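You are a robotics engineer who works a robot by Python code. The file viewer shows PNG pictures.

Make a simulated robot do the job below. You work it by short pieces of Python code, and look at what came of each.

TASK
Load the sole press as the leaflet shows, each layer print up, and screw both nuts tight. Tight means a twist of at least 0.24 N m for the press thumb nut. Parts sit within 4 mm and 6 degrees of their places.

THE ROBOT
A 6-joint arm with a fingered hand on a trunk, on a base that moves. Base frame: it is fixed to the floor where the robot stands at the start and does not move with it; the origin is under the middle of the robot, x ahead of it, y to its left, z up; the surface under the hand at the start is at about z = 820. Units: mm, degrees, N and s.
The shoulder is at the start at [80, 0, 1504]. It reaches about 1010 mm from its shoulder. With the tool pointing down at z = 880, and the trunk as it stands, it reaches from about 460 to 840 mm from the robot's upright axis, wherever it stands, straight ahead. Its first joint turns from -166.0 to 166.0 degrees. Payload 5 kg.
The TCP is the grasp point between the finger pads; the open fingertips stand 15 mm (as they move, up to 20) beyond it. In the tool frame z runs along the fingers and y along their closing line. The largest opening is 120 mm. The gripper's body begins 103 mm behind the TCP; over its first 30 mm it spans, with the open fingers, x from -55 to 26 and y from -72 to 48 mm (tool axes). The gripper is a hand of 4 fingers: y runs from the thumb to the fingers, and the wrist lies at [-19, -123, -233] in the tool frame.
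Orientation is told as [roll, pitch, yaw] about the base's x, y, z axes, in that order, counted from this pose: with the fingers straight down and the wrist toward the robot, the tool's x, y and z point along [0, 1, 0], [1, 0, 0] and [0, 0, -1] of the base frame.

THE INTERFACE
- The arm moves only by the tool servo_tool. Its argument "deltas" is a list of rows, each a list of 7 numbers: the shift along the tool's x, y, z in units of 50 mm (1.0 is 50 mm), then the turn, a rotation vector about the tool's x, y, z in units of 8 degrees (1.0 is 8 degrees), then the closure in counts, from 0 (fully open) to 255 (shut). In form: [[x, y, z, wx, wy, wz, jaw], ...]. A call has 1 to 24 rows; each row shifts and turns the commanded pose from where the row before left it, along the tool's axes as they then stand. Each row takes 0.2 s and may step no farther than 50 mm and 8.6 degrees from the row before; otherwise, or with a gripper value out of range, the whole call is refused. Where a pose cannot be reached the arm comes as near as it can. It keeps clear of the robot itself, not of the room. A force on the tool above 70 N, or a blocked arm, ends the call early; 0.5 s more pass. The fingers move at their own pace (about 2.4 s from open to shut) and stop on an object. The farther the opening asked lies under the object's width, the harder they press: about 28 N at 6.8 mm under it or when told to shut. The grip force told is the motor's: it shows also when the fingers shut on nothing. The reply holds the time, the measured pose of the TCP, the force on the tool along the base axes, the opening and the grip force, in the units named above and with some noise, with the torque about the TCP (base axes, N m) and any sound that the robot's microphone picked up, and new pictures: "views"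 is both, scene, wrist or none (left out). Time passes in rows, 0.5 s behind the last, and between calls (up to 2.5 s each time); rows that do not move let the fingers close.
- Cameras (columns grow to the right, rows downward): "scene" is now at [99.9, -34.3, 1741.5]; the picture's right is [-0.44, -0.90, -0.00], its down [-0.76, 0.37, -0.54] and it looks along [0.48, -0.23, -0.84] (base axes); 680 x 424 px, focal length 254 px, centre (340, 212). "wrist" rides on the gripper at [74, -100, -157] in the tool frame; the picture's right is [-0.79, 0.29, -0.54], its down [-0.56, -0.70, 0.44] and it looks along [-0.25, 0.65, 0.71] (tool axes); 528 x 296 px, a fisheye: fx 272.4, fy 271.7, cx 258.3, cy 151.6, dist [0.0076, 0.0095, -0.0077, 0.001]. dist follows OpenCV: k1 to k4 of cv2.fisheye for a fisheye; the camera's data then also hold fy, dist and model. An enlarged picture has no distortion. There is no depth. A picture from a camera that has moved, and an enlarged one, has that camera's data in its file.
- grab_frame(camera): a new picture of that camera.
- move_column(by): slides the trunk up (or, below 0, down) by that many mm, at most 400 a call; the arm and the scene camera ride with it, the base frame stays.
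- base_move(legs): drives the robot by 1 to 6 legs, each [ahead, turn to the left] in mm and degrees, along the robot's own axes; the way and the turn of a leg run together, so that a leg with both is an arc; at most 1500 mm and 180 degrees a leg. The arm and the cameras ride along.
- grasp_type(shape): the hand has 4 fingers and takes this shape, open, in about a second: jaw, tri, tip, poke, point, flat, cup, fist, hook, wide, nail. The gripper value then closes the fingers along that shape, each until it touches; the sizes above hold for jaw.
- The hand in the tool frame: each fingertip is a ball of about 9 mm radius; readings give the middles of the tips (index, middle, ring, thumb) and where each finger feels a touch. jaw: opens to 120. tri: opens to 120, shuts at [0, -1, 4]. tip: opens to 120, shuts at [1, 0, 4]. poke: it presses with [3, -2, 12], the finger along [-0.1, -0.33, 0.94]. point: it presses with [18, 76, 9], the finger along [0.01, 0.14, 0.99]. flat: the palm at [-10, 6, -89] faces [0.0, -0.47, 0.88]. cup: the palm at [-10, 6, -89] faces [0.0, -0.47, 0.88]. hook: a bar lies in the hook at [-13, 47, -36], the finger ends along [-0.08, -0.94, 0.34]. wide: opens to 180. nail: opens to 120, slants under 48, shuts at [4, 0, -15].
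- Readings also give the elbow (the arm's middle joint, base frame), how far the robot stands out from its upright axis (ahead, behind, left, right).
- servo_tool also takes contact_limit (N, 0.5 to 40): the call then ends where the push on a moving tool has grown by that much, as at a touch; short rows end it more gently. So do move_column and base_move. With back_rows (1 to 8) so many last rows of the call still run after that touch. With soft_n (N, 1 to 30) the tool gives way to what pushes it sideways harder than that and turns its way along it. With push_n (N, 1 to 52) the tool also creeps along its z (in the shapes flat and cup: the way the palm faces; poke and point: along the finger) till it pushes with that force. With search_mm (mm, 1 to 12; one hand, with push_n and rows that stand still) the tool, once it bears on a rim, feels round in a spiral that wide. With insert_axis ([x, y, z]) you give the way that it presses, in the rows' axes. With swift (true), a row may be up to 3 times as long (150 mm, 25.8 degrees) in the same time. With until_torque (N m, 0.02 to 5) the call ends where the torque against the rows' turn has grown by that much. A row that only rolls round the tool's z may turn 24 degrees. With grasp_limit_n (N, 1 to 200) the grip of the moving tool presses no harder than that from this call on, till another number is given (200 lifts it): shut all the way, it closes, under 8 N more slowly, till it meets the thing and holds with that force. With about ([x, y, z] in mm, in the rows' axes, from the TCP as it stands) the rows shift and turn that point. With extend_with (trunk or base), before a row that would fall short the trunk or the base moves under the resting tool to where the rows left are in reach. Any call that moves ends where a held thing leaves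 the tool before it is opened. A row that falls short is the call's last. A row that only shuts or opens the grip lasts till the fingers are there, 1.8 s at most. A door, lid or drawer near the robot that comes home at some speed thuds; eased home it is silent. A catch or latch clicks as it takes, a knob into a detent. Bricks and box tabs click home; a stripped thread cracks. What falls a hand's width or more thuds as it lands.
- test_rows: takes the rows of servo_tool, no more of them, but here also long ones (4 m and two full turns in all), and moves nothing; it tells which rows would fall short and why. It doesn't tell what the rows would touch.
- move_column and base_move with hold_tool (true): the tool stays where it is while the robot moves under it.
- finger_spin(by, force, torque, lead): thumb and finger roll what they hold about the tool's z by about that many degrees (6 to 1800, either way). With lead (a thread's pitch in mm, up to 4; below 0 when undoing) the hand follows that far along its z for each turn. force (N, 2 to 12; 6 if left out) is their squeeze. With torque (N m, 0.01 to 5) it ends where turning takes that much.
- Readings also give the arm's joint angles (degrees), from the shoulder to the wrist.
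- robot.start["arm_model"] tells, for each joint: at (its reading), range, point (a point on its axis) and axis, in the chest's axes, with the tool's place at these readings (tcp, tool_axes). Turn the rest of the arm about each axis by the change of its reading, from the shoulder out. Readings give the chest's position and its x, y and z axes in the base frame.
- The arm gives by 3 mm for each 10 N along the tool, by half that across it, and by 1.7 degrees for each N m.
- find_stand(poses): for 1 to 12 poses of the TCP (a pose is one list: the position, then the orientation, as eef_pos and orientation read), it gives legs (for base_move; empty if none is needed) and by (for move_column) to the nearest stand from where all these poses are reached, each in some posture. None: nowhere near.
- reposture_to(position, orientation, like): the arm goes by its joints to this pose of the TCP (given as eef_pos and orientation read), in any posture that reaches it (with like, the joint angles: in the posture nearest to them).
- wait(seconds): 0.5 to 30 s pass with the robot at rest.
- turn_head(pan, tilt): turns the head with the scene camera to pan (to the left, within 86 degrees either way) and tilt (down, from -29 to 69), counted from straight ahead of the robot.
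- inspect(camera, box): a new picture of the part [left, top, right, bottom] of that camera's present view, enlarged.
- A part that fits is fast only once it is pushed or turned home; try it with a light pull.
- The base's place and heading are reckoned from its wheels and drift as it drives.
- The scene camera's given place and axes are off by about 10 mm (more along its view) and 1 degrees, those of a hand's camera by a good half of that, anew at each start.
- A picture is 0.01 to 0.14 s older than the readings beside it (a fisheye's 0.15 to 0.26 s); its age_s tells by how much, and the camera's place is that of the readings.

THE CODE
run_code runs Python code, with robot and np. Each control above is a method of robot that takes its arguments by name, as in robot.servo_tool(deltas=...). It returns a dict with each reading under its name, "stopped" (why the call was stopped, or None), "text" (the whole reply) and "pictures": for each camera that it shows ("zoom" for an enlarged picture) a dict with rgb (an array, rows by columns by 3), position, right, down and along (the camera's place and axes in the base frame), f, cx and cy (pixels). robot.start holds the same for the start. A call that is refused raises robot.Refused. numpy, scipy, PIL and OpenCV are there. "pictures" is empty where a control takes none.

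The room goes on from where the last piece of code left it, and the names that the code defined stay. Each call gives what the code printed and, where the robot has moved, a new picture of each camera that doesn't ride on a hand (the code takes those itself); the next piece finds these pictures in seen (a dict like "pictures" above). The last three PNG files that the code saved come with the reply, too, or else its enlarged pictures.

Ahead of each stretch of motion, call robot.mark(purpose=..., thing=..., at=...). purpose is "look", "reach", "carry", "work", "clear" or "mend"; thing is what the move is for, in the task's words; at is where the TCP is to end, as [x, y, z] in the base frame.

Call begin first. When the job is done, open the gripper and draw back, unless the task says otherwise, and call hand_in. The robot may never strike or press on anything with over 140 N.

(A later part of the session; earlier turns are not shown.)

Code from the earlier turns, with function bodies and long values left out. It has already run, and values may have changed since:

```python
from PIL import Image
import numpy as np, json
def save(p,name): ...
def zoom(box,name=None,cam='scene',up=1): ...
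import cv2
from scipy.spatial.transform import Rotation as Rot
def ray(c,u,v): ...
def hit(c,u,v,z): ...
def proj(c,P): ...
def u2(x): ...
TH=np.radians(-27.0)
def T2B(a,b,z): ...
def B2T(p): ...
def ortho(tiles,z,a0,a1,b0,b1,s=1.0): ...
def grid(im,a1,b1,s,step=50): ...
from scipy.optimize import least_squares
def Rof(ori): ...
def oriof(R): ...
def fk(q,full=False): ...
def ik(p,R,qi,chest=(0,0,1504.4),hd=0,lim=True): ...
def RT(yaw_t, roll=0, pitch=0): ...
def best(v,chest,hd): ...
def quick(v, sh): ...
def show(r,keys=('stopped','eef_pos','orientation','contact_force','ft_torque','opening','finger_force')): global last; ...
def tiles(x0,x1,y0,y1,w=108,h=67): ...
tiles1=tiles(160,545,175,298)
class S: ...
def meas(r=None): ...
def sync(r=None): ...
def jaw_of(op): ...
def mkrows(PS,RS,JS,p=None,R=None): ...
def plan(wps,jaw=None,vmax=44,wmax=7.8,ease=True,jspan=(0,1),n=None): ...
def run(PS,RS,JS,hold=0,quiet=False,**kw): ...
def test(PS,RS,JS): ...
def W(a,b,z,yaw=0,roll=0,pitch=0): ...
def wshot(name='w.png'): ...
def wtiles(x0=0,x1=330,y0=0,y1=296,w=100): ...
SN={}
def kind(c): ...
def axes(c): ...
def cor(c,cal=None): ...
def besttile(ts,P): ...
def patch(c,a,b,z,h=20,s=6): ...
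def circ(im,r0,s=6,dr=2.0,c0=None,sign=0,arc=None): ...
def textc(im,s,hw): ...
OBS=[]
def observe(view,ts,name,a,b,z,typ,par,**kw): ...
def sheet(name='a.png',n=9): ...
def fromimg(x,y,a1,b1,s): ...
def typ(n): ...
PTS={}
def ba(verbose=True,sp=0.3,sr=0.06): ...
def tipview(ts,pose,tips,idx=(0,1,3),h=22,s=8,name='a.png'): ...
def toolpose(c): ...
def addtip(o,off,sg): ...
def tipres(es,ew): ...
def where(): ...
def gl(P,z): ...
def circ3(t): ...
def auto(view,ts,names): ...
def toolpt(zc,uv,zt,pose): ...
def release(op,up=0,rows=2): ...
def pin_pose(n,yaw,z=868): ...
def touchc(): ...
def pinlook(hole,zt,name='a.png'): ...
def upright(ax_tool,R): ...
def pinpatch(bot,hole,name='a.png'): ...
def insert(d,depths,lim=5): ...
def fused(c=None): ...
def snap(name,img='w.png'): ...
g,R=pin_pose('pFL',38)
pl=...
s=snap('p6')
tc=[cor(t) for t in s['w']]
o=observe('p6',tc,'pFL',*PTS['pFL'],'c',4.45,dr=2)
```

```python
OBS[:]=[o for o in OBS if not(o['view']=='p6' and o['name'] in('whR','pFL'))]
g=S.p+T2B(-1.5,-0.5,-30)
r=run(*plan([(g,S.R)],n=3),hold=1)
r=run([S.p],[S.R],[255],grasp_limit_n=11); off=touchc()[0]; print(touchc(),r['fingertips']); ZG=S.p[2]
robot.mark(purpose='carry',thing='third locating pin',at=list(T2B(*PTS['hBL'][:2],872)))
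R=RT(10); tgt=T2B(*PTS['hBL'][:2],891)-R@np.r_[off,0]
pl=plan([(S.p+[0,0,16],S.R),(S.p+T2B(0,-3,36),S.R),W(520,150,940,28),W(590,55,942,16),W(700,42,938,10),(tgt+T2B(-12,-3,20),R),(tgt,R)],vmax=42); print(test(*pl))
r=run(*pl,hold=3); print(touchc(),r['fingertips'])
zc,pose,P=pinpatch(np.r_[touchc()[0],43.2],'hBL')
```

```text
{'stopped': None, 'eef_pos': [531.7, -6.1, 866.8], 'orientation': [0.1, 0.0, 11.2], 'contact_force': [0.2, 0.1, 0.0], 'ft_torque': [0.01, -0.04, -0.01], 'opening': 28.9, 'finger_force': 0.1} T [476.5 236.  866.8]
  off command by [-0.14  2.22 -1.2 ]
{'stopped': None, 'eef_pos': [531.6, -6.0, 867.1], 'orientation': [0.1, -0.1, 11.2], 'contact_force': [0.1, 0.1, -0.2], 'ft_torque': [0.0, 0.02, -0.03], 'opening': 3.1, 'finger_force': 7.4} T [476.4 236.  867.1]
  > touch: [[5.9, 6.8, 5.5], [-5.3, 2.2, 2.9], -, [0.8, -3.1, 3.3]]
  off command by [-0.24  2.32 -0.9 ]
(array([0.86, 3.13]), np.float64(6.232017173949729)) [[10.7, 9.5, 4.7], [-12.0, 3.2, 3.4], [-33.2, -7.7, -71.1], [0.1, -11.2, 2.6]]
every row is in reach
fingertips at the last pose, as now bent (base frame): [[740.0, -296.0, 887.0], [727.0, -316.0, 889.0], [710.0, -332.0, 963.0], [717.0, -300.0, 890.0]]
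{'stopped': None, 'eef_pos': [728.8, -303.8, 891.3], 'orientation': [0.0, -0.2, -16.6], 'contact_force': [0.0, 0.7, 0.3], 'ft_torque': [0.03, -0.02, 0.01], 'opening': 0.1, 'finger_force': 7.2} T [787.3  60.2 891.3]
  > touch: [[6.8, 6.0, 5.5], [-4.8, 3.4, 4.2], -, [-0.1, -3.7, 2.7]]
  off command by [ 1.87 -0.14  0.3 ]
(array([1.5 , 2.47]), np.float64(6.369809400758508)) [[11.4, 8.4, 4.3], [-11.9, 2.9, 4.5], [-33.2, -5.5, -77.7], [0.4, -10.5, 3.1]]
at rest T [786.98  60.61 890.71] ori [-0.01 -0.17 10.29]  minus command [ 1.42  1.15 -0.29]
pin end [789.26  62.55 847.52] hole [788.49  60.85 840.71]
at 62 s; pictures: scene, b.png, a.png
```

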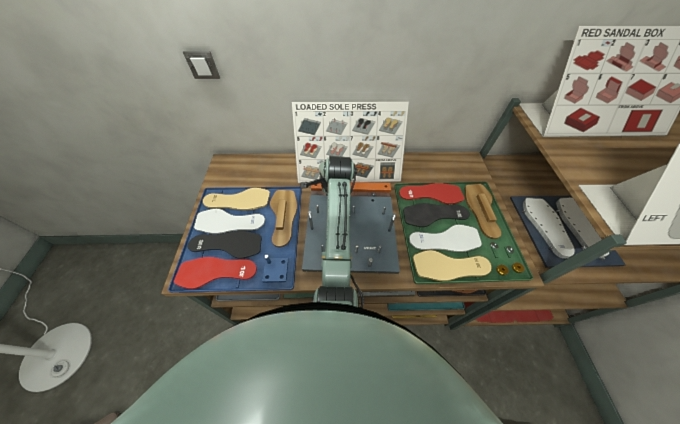

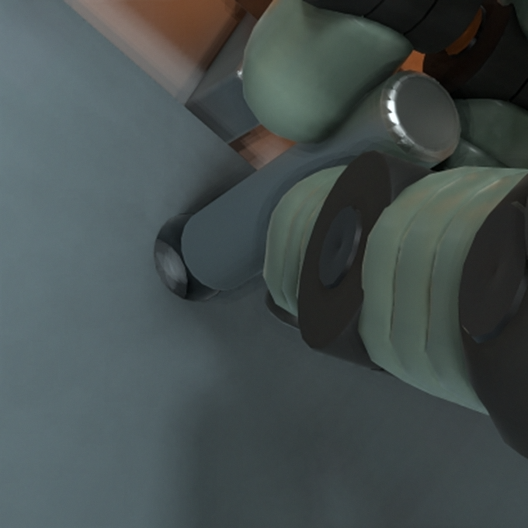

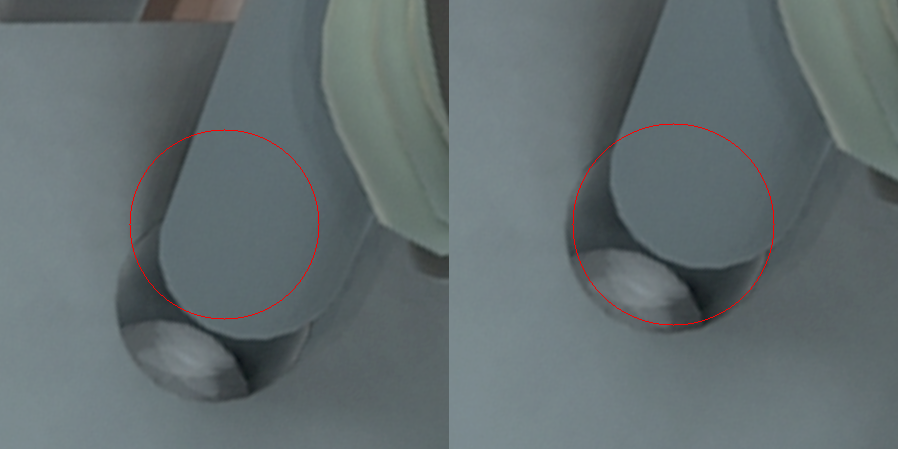

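```python
def pin_in(P,pose,pin_px,hole_px,hole,depth=None):
    p,R=pose
    Pb=P+[14-pin_px[1]/16,14-pin_px[0]/16,0]; Hb=PTS[hole]+[14-hole_px[1]/16,14-hole_px[0]/16,0]
    bot=R.T@(T2B(*Pb)-p); mid=np.r_[touchc()[0],3.5]; ax=(bot-mid)/np.linalg.norm(bot-mid)
    d=T2B(*(Hb-Pb)[:2],0); h=Pb[2]-1-Hb[2]; print('shift',B2T(d),'tilt',np.degrees(np.arccos(ax[2])),'height',h)
    R2=upright(ax,S.R); B0=S.p+S.R@bot+d
    ks=[h*0.3,h*0.7,h+1,h+5,h+9,h+12,h+14.5]
    PS=[B0-[0,0,k]-R2@bot for k in ks]; z0=fused()[0][2]
    r=run(PS,[R2]*len(PS),[S.jaw]*len(PS),contact_limit=4)
    print('went down',z0-fused()[0][2],'of',h+12); return r
robot.mark(purpose='work',thing='third locating pin into its hole',at=list(S.p+[0,0,-18]))
r=pin_in(P,pose,(255,244),(218.6,231.4),'hBL')
z=zoom([205,185,285,265],'b.png',cam='wrist')
```

```text
shift [0.01 0.58 0.  ] tilt 3.3243185316710573 height 5.805198317365807
{'stopped': None, 'eef_pos': [725.8, -304.4, 871.1], 'orientation': [2.5, -2.4, -17.0], 'contact_force': [0.0, 0.1, 2.3], 'ft_torque': [0.02, 0.03, 0.0], 'opening': 0.1, 'finger_force': 7.7} T [784.9  58.3 871.1]
  > touch: [[5.6, 6.1, 4.9], [-4.9, 4.1, 4.1], -, [1.2, -3.4, 3.7]]
went down 19.265203256866812 of 17.805198317365807
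at 64 s; pictures: scene, b.png
```

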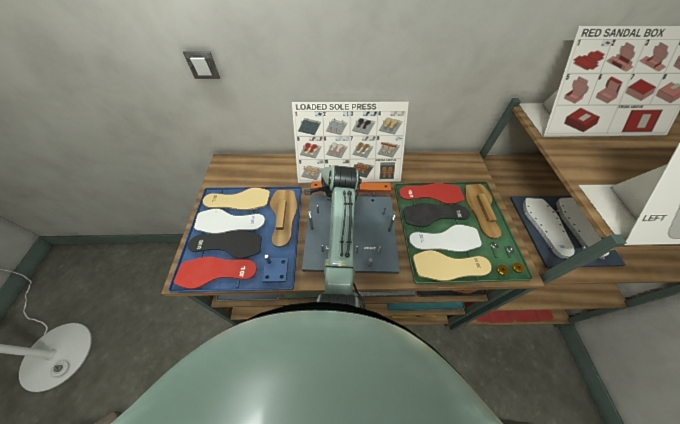

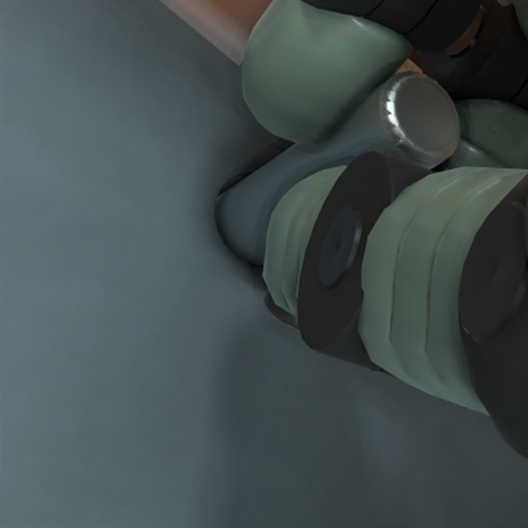

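```python
S.p=S.p+[0,0,0.5]
robot.mark(purpose='clear',thing='third locating pin',at=list(S.p+[0,0,35]))
r=release(28)
g,R=pin_pose('pBL',38)
robot.mark(purpose='reach',thing='fourth locating pin',at=list(g))
pl=plan([(S.p+[0,0,18],S.R),(S.p+T2B(-10,-3,44),RT(10)),W(690,42,925,12),W(585,58,925,20),W(538,170,918,33),(g+[0,0,30],R)],vmax=44); print(test(*pl))
r=run(*pl,hold=2)
s=snap('p7')
tc=[cor(t) for t in s['w']]
o=observe('p7',tc,'pBL',*PTS['pBL'],'c',4.45,dr=2); print(o)
for n in('redL','blkR'): print(n,np.array(observe('p7',tc,n,*PTS[n],'t',(21,10))[:2])-PTS[n][:2])
sheet('a.png')
```

```text
{'stopped': None, 'eef_pos': [725.5, -303.1, 870.9], 'orientation': [2.5, -2.4, -17.0], 'contact_force': [0.0, -0.6, -0.2], 'ft_torque': [-0.03, -0.01, 0.01], 'opening': 29.6, 'finger_force': 0.1} T [784.   59.3 870.9]
every row is in reach
fingertips at the last pose, as now bent (base frame): [[598.0, -14.0, 893.0], [604.0, -35.0, 894.0], [576.0, -63.0, 964.0], [553.0, -34.0, 895.0]]
{'stopped': None, 'eef_pos': [577.7, -27.4, 899.0], 'orientation': [-0.1, -0.2, 11.0], 'contact_force': [0.4, 0.6, 0.3], 'ft_torque': [-0.01, 0.03, -0.03], 'opening': 29.2, 'finger_force': 0.1} T [527.2 237.9 899. ]
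  off command by [-1.17  1.26  1.  ]
p7 pose T [527.4  237.17 899.3 ] ori [-0.17 -0.15 37.92] minus command [-1.39 -0.1   1.3 ] eef-cam [-0.45  1.38 -0.6 ]
(np.float64(528.757289420738), np.float64(237.28269644199588), np.float64(5.196842656394103))
redL [10.44 -2.02]
blkR [-2.12 -1.67]
at 68 s; pictures: scene, w.png, a.png
```

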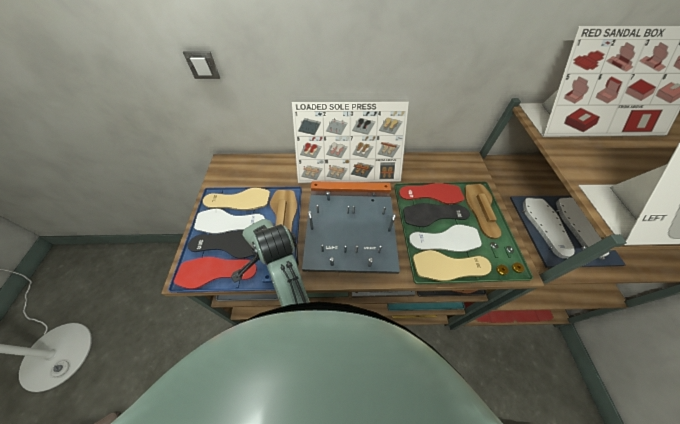

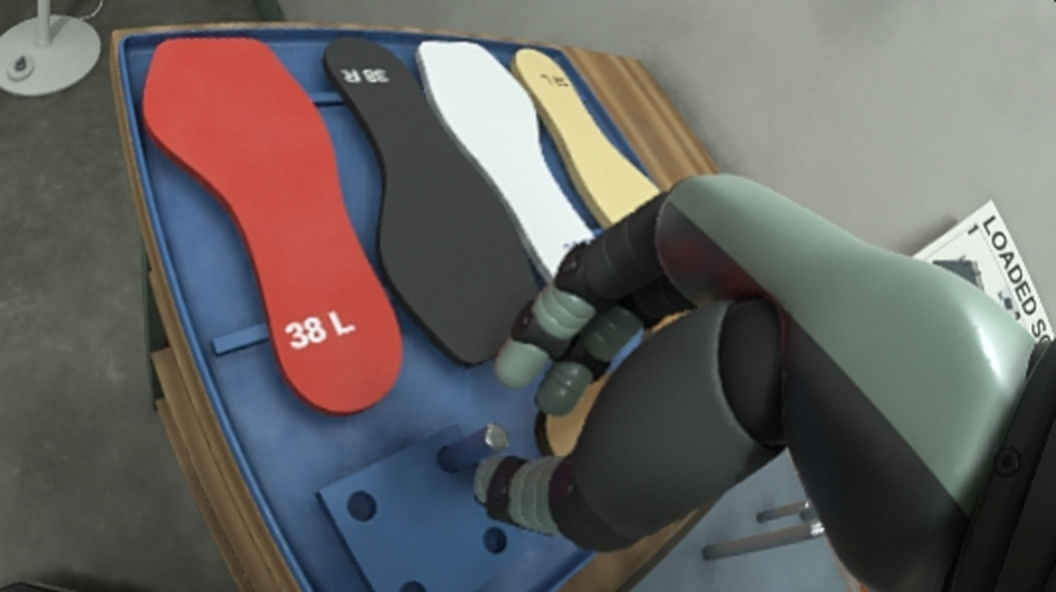

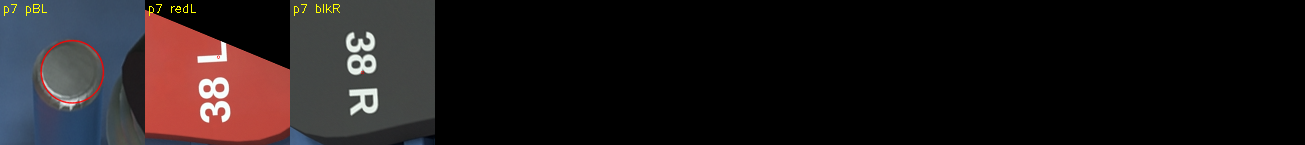

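```python
OBS[:]=[o for o in OBS if not(o['view']=='p7')]
g=S.p+T2B(-1.4,0.3,-31)
r=run(*plan([(g,S.R)],n=3),hold=1)
r=run([S.p],[S.R],[255],grasp_limit_n=11); off=touchc()[0]; print(touchc(),r['fingertips'])
robot.mark(purpose='carry',thing='fourth locating pin',at=list(T2B(*PTS['hBR'][:2],872)))
R=RT(-5); tgt=T2B(*PTS['hBR'][:2],890)-R@np.r_[off,0]
pl=plan([(S.p+[0,0,16],S.R),(S.p+T2B(0,-3,36),S.R),W(550,150,940,28),W(605,40,944,14),W(705,-68,940,0),(tgt+T2B(-12,6,20),R),(tgt,R)],vmax=42); print(test(*pl))
r=run(*pl,hold=3); print(touchc(),r['fingertips'])
zc,pose,P=pinpatch(np.r_[touchc()[0],43.2],'hBR')
```

```text
{'stopped': None, 'eef_pos': [577.3, -27.2, 867.1], 'orientation': [-0.1, -0.2, 11.0], 'contact_force': [0.3, 0.4, -1.0], 'ft_torque': [0.02, -0.01, 0.0], 'opening': 29.2, 'finger_force': 0.0} T [526.7 237.9 867.1]
{'stopped': None, 'eef_pos': [577.4, -27.3, 867.1], 'orientation': [-0.1, -0.3, 11.0], 'contact_force': [0.4, 0.6, -0.4], 'ft_torque': [0.03, -0.01, -0.01], 'opening': 1.7, 'finger_force': 7.7} T [526.9 237.8 867.1]
  > touch: [[5.3, 7.2, 3.6], [-5.1, 6.6, 5.1], -, [-0.3, -1.4, 3.8]]
(array([0.25, 4.37]), np.float64(5.793453225409694)) [[10.9, 9.2, 4.5], [-11.1, 11.2, 4.7], [-32.9, -9.1, -70.9], [-0.4, -10.0, 4.4]]
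every row is in reach
fingertips at the last pose, as now bent (base frame): [[667.0, -448.0, 886.0], [656.0, -467.0, 885.0], [627.0, -475.0, 961.0], [644.0, -447.0, 886.0]]
{'stopped': None, 'eef_pos': [651.4, -450.8, 888.0], 'orientation': [-0.1, 0.0, -31.7], 'contact_force': [-0.3, -0.1, -0.6], 'ft_torque': [-0.02, 0.02, 0.01], 'opening': 1.3, 'finger_force': 7.2} T [ 785.1 -105.9  888. ]
  > touch: [[5.6, 8.3, 3.8], [-6.5, 6.9, 3.9], -, [-0.3, 0.5, 4.0]]
  off command by [-0.4   1.26 -2.  ]
(array([-0.34,  6.66]), np.float64(6.162994354785875)) [[12.3, 11.3, 5.0], [-12.4, 9.2, 3.6], [-33.8, -4.8, -76.8], [-0.1, -8.2, 2.7]]
at rest T [ 785.34 -107.43  888.54] ori [-0.17  0.11 -4.82]  minus command [-0.65 -0.55 -1.46]
pin end [ 791.86 -108.45  845.32] hole [ 790.36 -107.01  840.71]
at 74 s; pictures: scene, b.png, a.png
```

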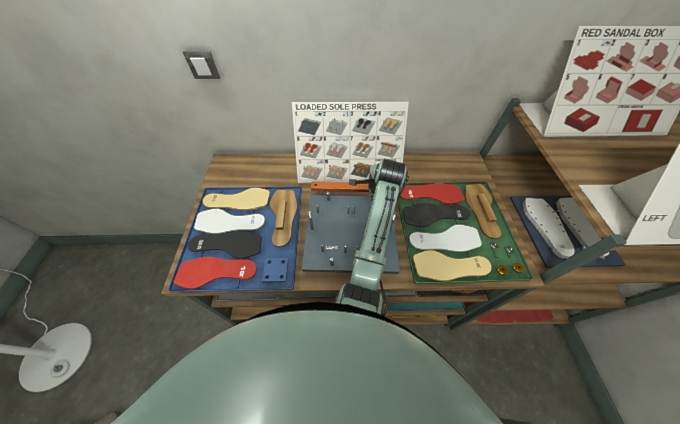

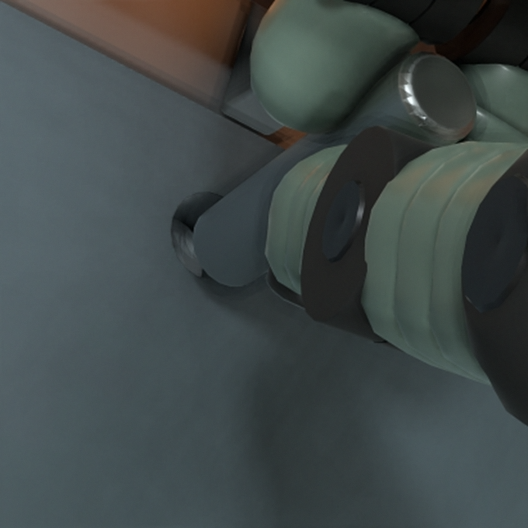

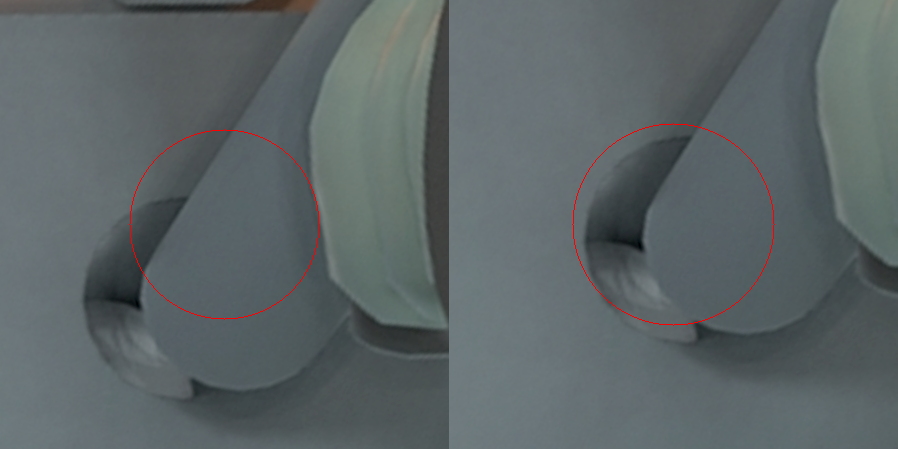

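```python
print(toolpt(zc,(438,95),-9.3,pose))
robot.mark(purpose='work',thing='fourth locating pin into its hole',at=list(S.p+[0,0,-16]))
r=pin_in(P,pose,(236,295),(238.6,239),'hBR')
z=zoom([205,185,285,265],'b.png',cam='wrist')
```

```text
[ 0.73  6.97 -9.3 ]
shift [2.   1.28 0.  ] tilt 6.465649429913631 height 3.6142722290981055
{'stopped': None, 'eef_pos': [650.1, -450.3, 870.8], 'orientation': [1.5, -6.2, -31.7], 'contact_force': [-0.1, -0.2, -0.3], 'ft_torque': [0.03, 0.05, 0.0], 'opening': 2.9, 'finger_force': 7.7} T [ 783.7 -106.1  870.8]
  > touch: [[6.0, 8.2, 3.3], [-5.0, 7.1, 3.4], -, [0.5, 0.5, 3.7]]
went down 17.651619240611126 of 15.614272229098106
at 76 s; pictures: scene, b.png
```

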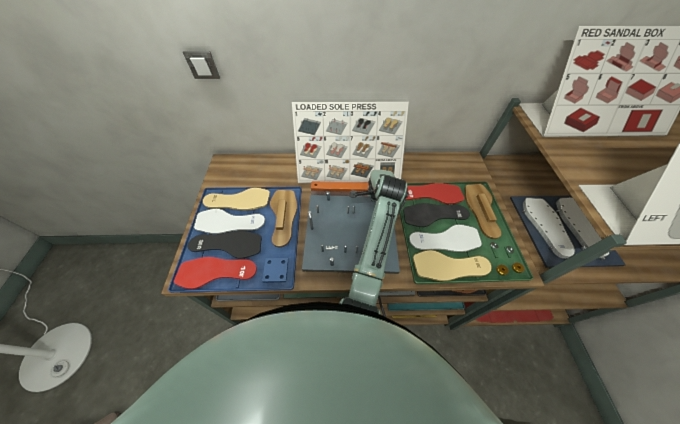

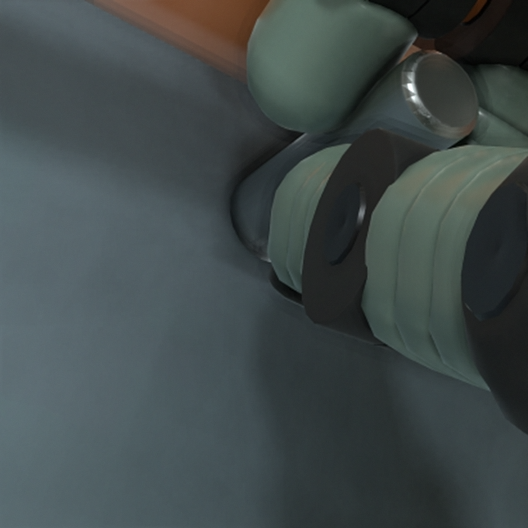

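```python
_=ba(verbose=True,sp=0.85)
t1=[cor(t) for t in tiles1]
o=ortho(t1,840.5,500,880,-200,150,2.8); Image.fromarray(grid(o,880,150,2.8)).save('a.png')
o=ortho([cor(t) for t in SN['p1']['w']],840.5,500,880,-200,150,2.8); Image.fromarray(grid(o,880,150,2.8)).save('b.png')
```

```text
scene [ 7.27  0.72 19.14 -0.33  0.76 -0.02] [2.3  2.39 1.73 0.18 0.16 0.12]
wrist [-2.93 -4.13 -4.71  0.08  0.14 -0.19] [0.64 0.7  1.6  0.13 0.12 0.11]
cost 27.70558662002215 56
S [ 0.24  0.04  0.17 -0.    0.01 -0.01]
p1 [ 0.05  0.1   0.06 -0.05  0.02  0.02]
p2 [ 0.32  0.43 -0.51 -0.02  0.02 -0.02]
p3 [-0.43 -0.03  0.29 -0.01 -0.01 -0.01]
p4 [-0.23 -0.4   0.41  0.08 -0.03 -0.  ]
p6 [ 0.4  -0.33 -0.26  0.02  0.01  0.01]
LEFT   [588.11  39.63 838.96] +- [1.33 0.7  2.01] res [0.19 0.12 0.21]
RIGHT  [589.75 -88.71 838.96] +- [1.33 0.9  2.01] res [0.17 0.09]
barL   [843.41 112.75 858.92] +- [2.21 1.03 1.99] res [0.05 0.1  0.02 0.09]
barR   [ 847.8  -158.26  858.01] +- [2.75 1.35 2.54] res [0.03 0.02]
blkR   [581.67 481.44 837.4 ] +- [1.99 1.92 2.32] res [0.2  0.19 0.15]
hBL    [789.71  60.86 838.96] +- [2.03 0.93 2.01] res [0.02 0.01 0.07 0.07]
hBR    [ 791.73 -107.52  838.96] +- [2.02 1.13 2.01] res [0.13 0.09]
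hFL    [527.63  33.49 838.95] +- [1.16 0.64 2.  ] res [0.09 0.13 0.   0.17]
hFR    [529.1  -86.51 838.96] +- [1.14 0.83 2.01] res [0.1  0.09 0.17]
pBL    [530.13 238.69 875.14] +- [1.43 1.12 2.24] res [0.27 0.14 0.3 ]
pBR    [533.4  194.46 873.8 ] +- [1.48 1.01 2.43] res [0.18 0.15 0.07]
pFL    [480.44 236.04 874.84] +- [1.23 0.8  1.92] res [0.07 0.08 0.02 0.07]
pFR    [482.5  190.36 876.13] +- [1.09 0.66 1.82] res [0.41 0.1  0.12]
redL   [490.14 315.93 837.14] +- [1.36 1.03 2.05] res [0.32 0.18 0.06 0.07]
redR   [ 834.9 -258.4  833.8] +- [3.6  2.01 3.61] res [0.12 0.07]
sL     [658.09 110.88 940.63] +- [1.73 0.75 1.83] res [0.12 0.22 0.26]
sR     [ 663.09 -161.2   937.44] +- [3.95 1.68 5.02] res [0.12 0.07]
whL    [ 644.71 -273.42  831.08] +- [2.52 2.22 4.37] res [0.53 0.31]
whR    [689.18 328.32 836.01] +- [1.92 1.24 2.09] res [0.42 0.28 0.12]
at 76 s; pictures: a.png, b.png
```

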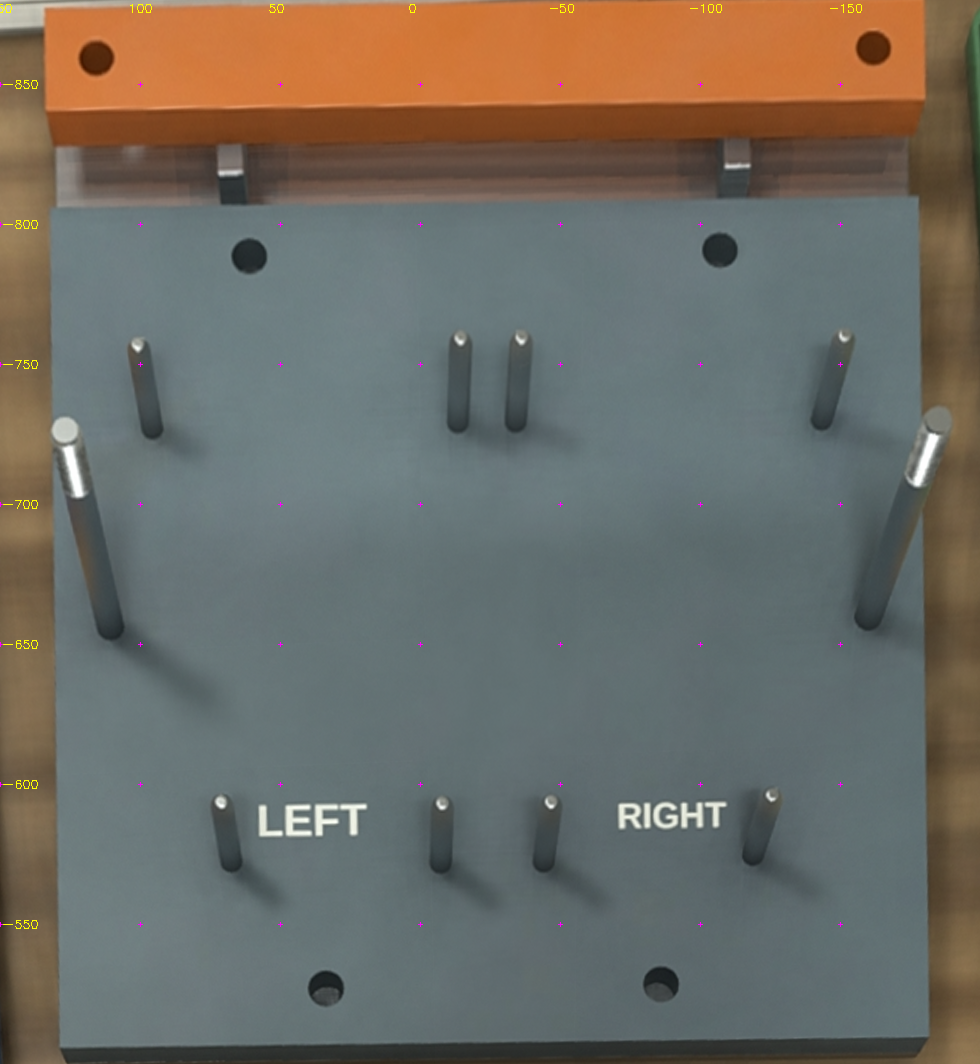

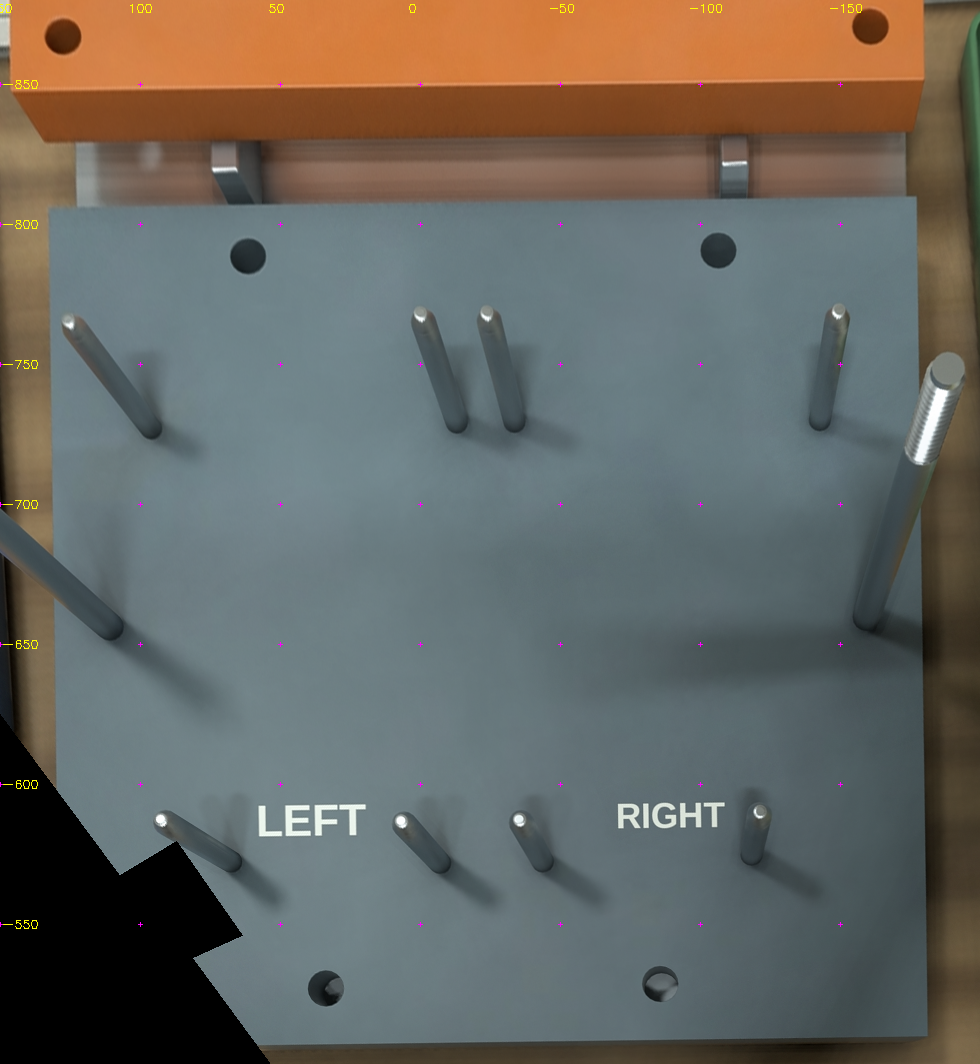

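```python
from scipy import ndimage as ndi
ZP=PTS['hFL'][2]
cs=t1[0]
def replane(a,b,z0,z1,c=cs):
    P=T2B(a,b,z0); C=np.array(c['position']); return B2T(C+(P-C)*(z1-C[2])/(z0-C[2]))
GP={n:replane(*fromimg(x,y,880,150,2.8),840.5,ZP)[:2] for n,(x,y) in dict(Lbo=(152,428),Lbi=(458,422),Rbi=(516,421),Rbo=(821,420),Lho=(231,861),Lhi=(440,863),Rhi=(543,861),Rho=(752,854),sL=(109,626),sR=(868,616)).items()}
print(GP)
LZ=dict(blk=837.2,tan=841.0,red=837.2,wh=836.2)
seed=dict(redL=(500,420),blkR=(595,390),whR=(685,430),tanL=(785,400),redR=(845,-360),blkL=(745,-330),whL=(640,-370),tanR=(540,-330))
def segment(ts,z,a,b,ha=75,hb=165,s=4,tol=None):
    im=ortho(ts,z,a-ha,a+ha,b-hb,b+hb,s); lab=cv2.cvtColor(cv2.GaussianBlur(im,(0,0),1),cv2.COLOR_RGB2LAB).astype(float)
    y,x=ha*s,hb*s; ref=np.median(lab[y-20:y+20,x-40:x+40].reshape(-1,3),0)
    d=np.linalg.norm((lab-ref)*[1,1.5,1.5],axis=-1); m=d<tol
    m=ndi.binary_opening(m,iterations=3); L,_=ndi.label(m); m=ndi.binary_fill_holes(L==L[y,x])
    cn=max(cv2.findContours(m.astype(np.uint8),cv2.RETR_EXTERNAL,cv2.CHAIN_APPROX_NONE)[0],key=len)[:,0,:]
    v=im.copy(); cv2.polylines(v,[cn],True,(0,255,0),1)
    return np.c_[a+ha-cn[:,1]/s,b+hb-cn[:,0]/s],v
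OUT={};V=[]
for n,(a,b) in seed.items():
    OUT[n],v=segment(t1,LZ[n[:-1]],a,b,tol=dict(red=24,blk=17,wh=45,tan=32)[n[:-1]]); V.append(cv2.resize(v,None,fx=.55,fy=.55,interpolation=cv2.INTER_AREA))
    print(n,OUT[n].min(0),OUT[n].max(0),cv2.contourArea(OUT[n].astype(np.float32)))
Image.fromarray(np.hstack([np.vstack(V[:4][::-1]),np.vstack(V[4:])])).save('a.png')
```

```text
{'Lbo': array([728.2,  95.9]), 'Lbi': array([730.35, -13.61]), 'Rbi': array([730.71, -34.37]), 'Rbo': array([ 731.07, -143.51]), 'Lho': array([573.25,  67.62]), 'Lhi': array([572.53,  -7.17]), 'Rhi': array([573.25, -44.03]), 'Rho': array([ 575.76, -118.82]), 'sL': array([657.35, 111.28]), 'sR': array([ 660.93, -160.33])}
redL [434.25 275.5 ] [537.25 518.25] 17219.9375
blkR [539.5 277.5] [640.25 523.75] 17395.6875
whR [629.5  286.25] [730.25 532.5 ] 17399.6875
tanL [729.75 290.75] [833. 533.] 17213.34375
redR [ 791.5  -461.25] [ 891.25 -214.75] 17277.15625
blkL [ 684.25 -465.  ] [ 788.25 -221.25] 17538.65625
whL [ 592.   -473.75] [ 696.5 -229.5] 17515.65625
tanR [ 487.75 -478.25] [ 588. -232.] 17344.40625
at 76 s; pictures: a.png
```

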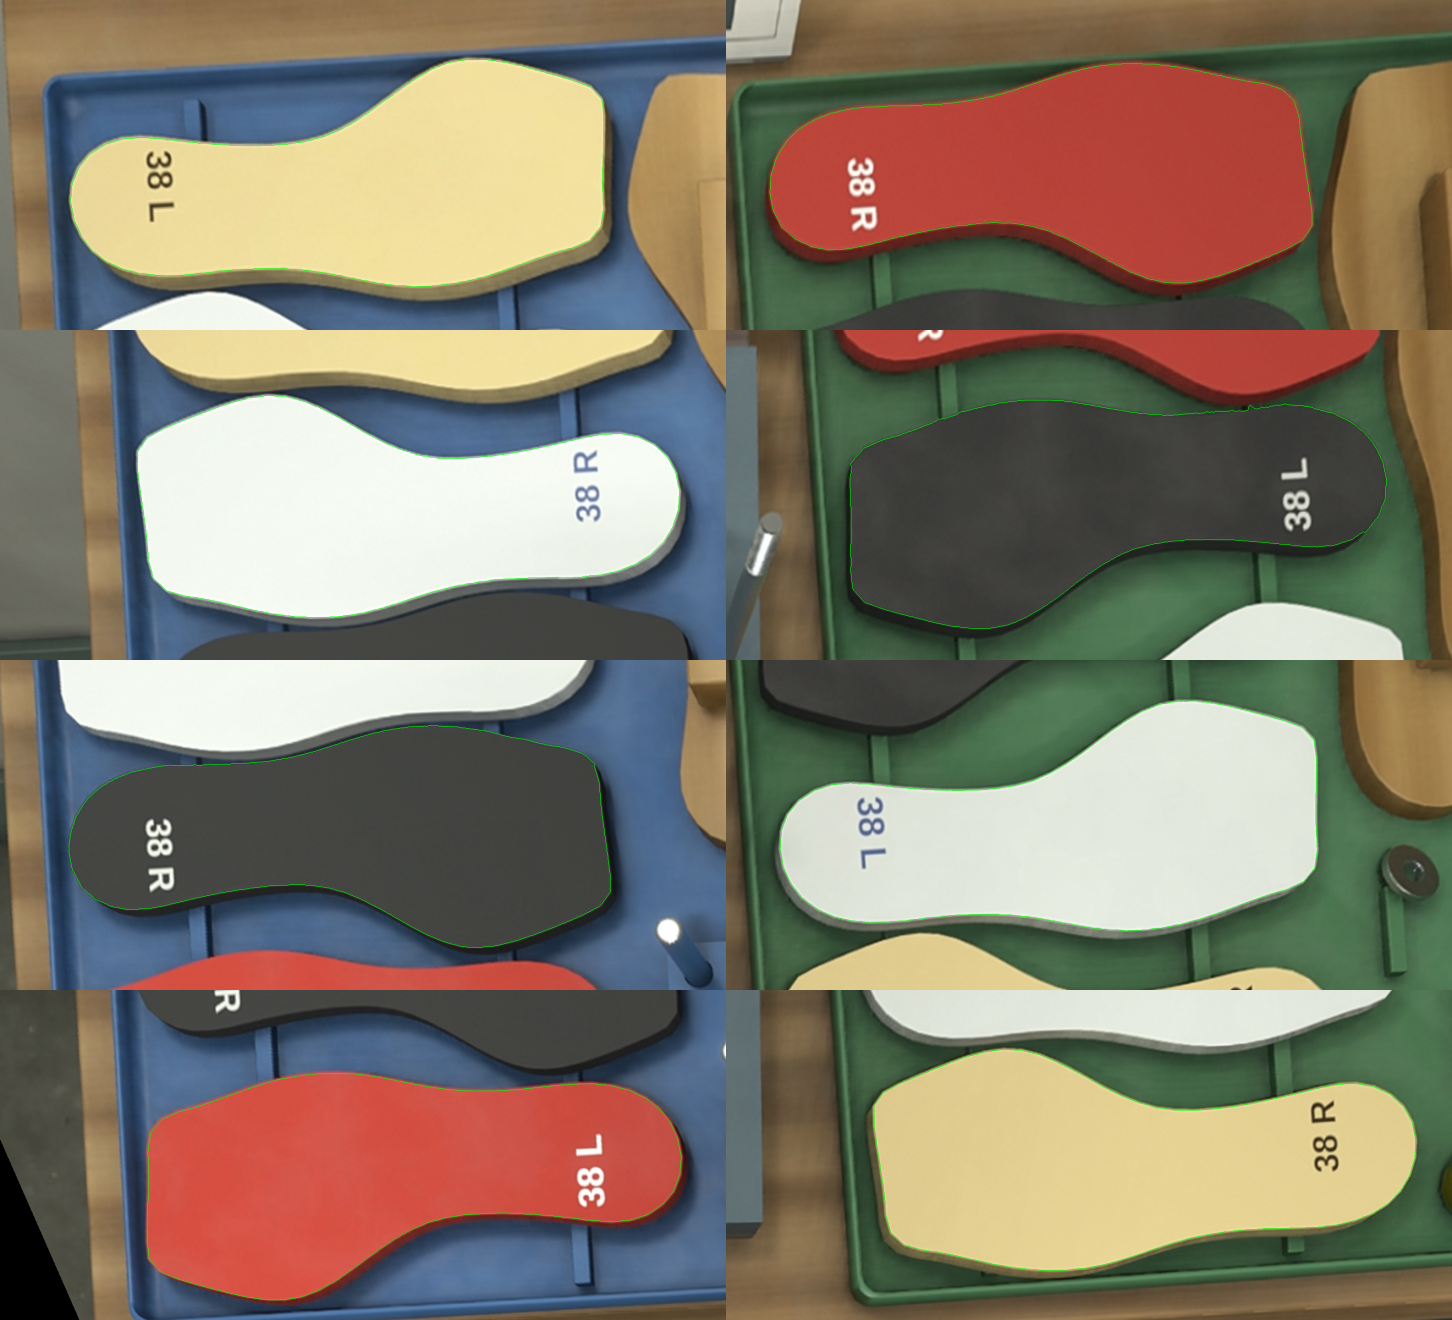

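```python
from scipy.spatial import cKDTree
def rot2(t): t=np.radians(t); return np.array([[np.cos(t),-np.sin(t)],[np.sin(t),np.cos(t)]])
def resamp(P,n=600):
    P=np.r_[P,P[:1]]; s=np.r_[0,np.cumsum(np.linalg.norm(np.diff(P,axis=0),axis=1))]; t=np.linspace(0,s[-1],n,endpoint=False)
    return np.c_[np.interp(t,s,P[:,0]),np.interp(t,s,P[:,1])]
def smooth(P,k=1.5): return ndi.gaussian_filter1d(P,k,axis=0,mode='wrap')
def normals(P):
    t=np.roll(P,-1,0)-np.roll(P,1,0); n=np.c_[t[:,1],-t[:,0]]; n/=np.linalg.norm(n,axis=1)[:,None]
    return n if ((P-P.mean(0))*n).sum()>0 else -n
def cen(P):
    m=cv2.moments(P.astype(np.float32)); return np.array([m['m10'],m['m01']])/m['m00']
HEAD=dict(redL=90,blkR=-90,whR=90,tanL=-90,redR=-90,blkL=90,whL=-90,tanR=90)
def place(T,pose,side): return (T*[1,1 if side=='L' else -1])@rot2(pose[2]).T+pose[:2]
def local(P,pose,side): return ((P-pose[:2])@rot2(pose[2]))*[1,1 if side=='L' else -1]
def icp(P,T,pose,side,scale=False):
    tr=cKDTree(T); N=normals(T)
    def f(x):
        Q=local(P,x[:3],side)/(x[3] if scale else 1); i=tr.query(Q)[1]; return ((Q-T[i])*N[i]).sum(1)
    s=least_squares(f,np.r_[pose,1] if scale else pose,loss='cauchy',f_scale=0.4,diff_step=None); return s.x,np.sqrt(np.median(s.fun**2))
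P=smooth(resamp(OUT['redL'])); TM=local(P,np.r_[cen(P),90],'L')
LP={}
for it in range(2):
    acc=[]
    for n in OUT:
        P=smooth(resamp(OUT[n])); x,e=icp(P,TM,np.r_[cen(P),HEAD[n]],n[-1],True); LP[n]=x[:3]
        if it: print(n,x[:3],round(x[3],4),e)
        Q=local(P,x[:3],n[-1])/x[3]; N=normals(TM); i=cKDTree(Q).query(TM)[1]; acc.append(((Q[i]-TM)*N).sum(1))
    TM=smooth(resamp(TM+N*np.median(acc,0)[:,None]),1)
TM=TM*1.003
TN=normals(TM); TT=cKDTree(TM)
def sdist(Q):
    i=TT.query(Q)[1]; return ((Q-TM[i])*TN[i]).sum(-1)
GOAL={}
for sd in'LR':
    pins=np.array([GP[sd+k] for k in('bo','bi','ho','hi')]+[PTS['hF'+sd][:2],PTS['hB'+sd][:2]]); rad=np.array([4,4,4,4,6,6])
    f=lambda x:sdist(local(pins,x[:3],sd))-rad-x[3]
    s=least_squares(f,[672,40 if sd=='L' else -88,0,1.5]); GOAL[sd]=s.x[:3]; print(sd,s.x,s.fun)
print(TM.min(0),TM.max(0))
for u in range(-130,111,10):
    m=abs(TM[:,0]-u)<0.8; print(u,TM[m,1].max().round(1),TM[m,1].min().round(1),(TM[m,1].max()-TM[m,1].min()).round(1))
tc=[cor(t) for t in SN['p7']['w']]
o=ortho(tc,831,420,640,260,440,5); Image.fromarray(grid(o,640,440,5,20)).save('a.png')
o=ortho(t1,831,420,640,260,440,5); Image.fromarray(grid(o,640,440,5,20)).save('b.png')
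```

```text
redL [492.44 410.25  90.  ] 1.0001 0.0714397488718268
blkR [591.94 388.87 -83.19] 1.0037 0.07715405225316692
whR [677.74 421.25  96.81] 1.0045 0.03906284733813972
tanL [774.91 398.4  -90.03] 0.9993 0.049474883788224705
redR [ 842.94 -349.61  -82.51] 1.002 0.10142556355281092
blkL [ 743.46 -329.74   90.63] 1.0067 0.07583112257332432
whL [ 637.3  -364.94  -89.38] 1.0078 0.03349376490260104
tanR [ 536.2  -343.61   97.44] 1.0031 0.026085067719674334
L [671.39  34.15  -2.83   2.37] [-0.06 -0.14 -0.38 -0.32  0.43  0.47]
R [672.81 -83.22   4.1    2.33] [-0.18 -0.28 -0.33 -0.23  0.46  0.56]
[-134.81  -45.02] [108.09  58.25]
-130 11.2 -23.4 34.6
-120 19.3 -33.1 52.4
-110 22.2 -37.7 59.9
-100 22.6 -39.8 62.4
-90 21.8 -40.3 62.1
-80 20.6 -39.7 60.4
-70 19.8 -38.6 58.4
-60 19.2 -37.7 56.9
-50 19.1 -37.1 56.2
-40 19.5 -37.1 56.5
-30 20.7 -37.7 58.3
-20 23.2 -39.0 62.1
-10 28.1 -40.7 68.8
0 33.9 -42.7 76.5
10 41.4 -44.2 85.6
20 48.3 -45.0 93.3
30 54.2 -44.8 99.0
40 57.3 -43.7 101.0
50 58.2 -41.7 99.9
60 57.4 -38.7 96.1
70 55.5 -35.4 90.9
80 53.0 -31.7 84.7
90 50.1 -28.4 78.5
100 46.9 -24.9 71.8
Traceback (most recent call last):
  File "code44", line 41, in <module>
    m=abs(TM[:,0]-u)<0.8; print(u,TM[m,1].max().round(1),TM[m,1].min().round(1),(TM[m,1].max()-TM[m,1].min()).round(1))
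                                  ~~~~~~~~~~~^^
ValueError: zero-size array to reduction operation maximum which has no identity
at 76 s; pictures: none, as the robot has not moved
```

```python
tc=[cor(t) for t in SN['p7']['w']]
o=ortho(tc,831,420,640,260,440,5); Image.fromarray(grid(o,640,440,5,20)).save('a.png')
o=ortho(t1,831,420,640,260,440,5); Image.fromarray(grid(o,640,440,5,20)).save('b.png')
def edge(u,sgn):
    m=np.where((abs(TM[:,0]-u)<0.8)&(sgn*(TM[:,1]+8)>0))[0]; i=m[np.argmin(abs(TM[m,0]-u))]; return TM[i],TN[i]
order=['blkL','blkR','tanL','tanR','redL','redR','whL','whR']
for k,n in enumerate(order):
    print(n)
    for sgn in(1,-1):
        row=[]
        for u in range(-120,-9,10):
            e,nn=edge(u,sgn); c=place((e+9*nn)[None],LP[n],n[-1])
            row.append(min([sdist(local(c,LP[m],m[-1]))[0] for m in order[k+1:]]+[99])-9)
        print('  ',sgn,'far ' if c[0,0]>LP[n][0] else 'near',np.round(row).astype(int))
```

```text
blkL
   1 near [19 12  9  9 10 12 15 19 24 28 31 33]
   -1 far  [ 13   2  -4  -8 -10 -10  -7  -3   1   5   8  12]
blkR
   1 near [21 15 12 11 11 11 11 12 13 14 14 13]
   -1 far  [ 15   5  -1  -5  -8 -10 -11 -11 -11 -11 -10 -10]
tanL
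   1 far  [73 72 70 68 66 65 65 66 69 73 78 84]
   -1 near [ 11   0  -7 -11 -12 -12  -9  -5   0   4   7  10]
tanR
   1 far  [22 16 13 12 12 12 12 13 14 15 15 14]
   -1 near [89 90 90 90 90 88 87 87 88 90 90 90]
redL
   1 near [90 90 90 90 90 90 90 90 90 90 90 90]
   -1 far  [90 90 90 90 90 90 90 90 90 90 90 86]
redR
   1 near [90 90 90 90 90 90 90 90 90 90 90 90]
   -1 far  [90 90 90 90 90 90 90 90 90 90 90 90]
whL
   1 far  [90 90 90 90 90 90 90 90 90 90 90 90]
   -1 near [90 90 90 90 90 90 90 90 90 90 90 90]
whR
   1 far  [90 90 90 90 90 90 90 90 90 90 90 90]
   -1 near [90 90 90 90 90 90 90 90 90 90 90 90]
at 76 s; pictures: a.png, b.png
```

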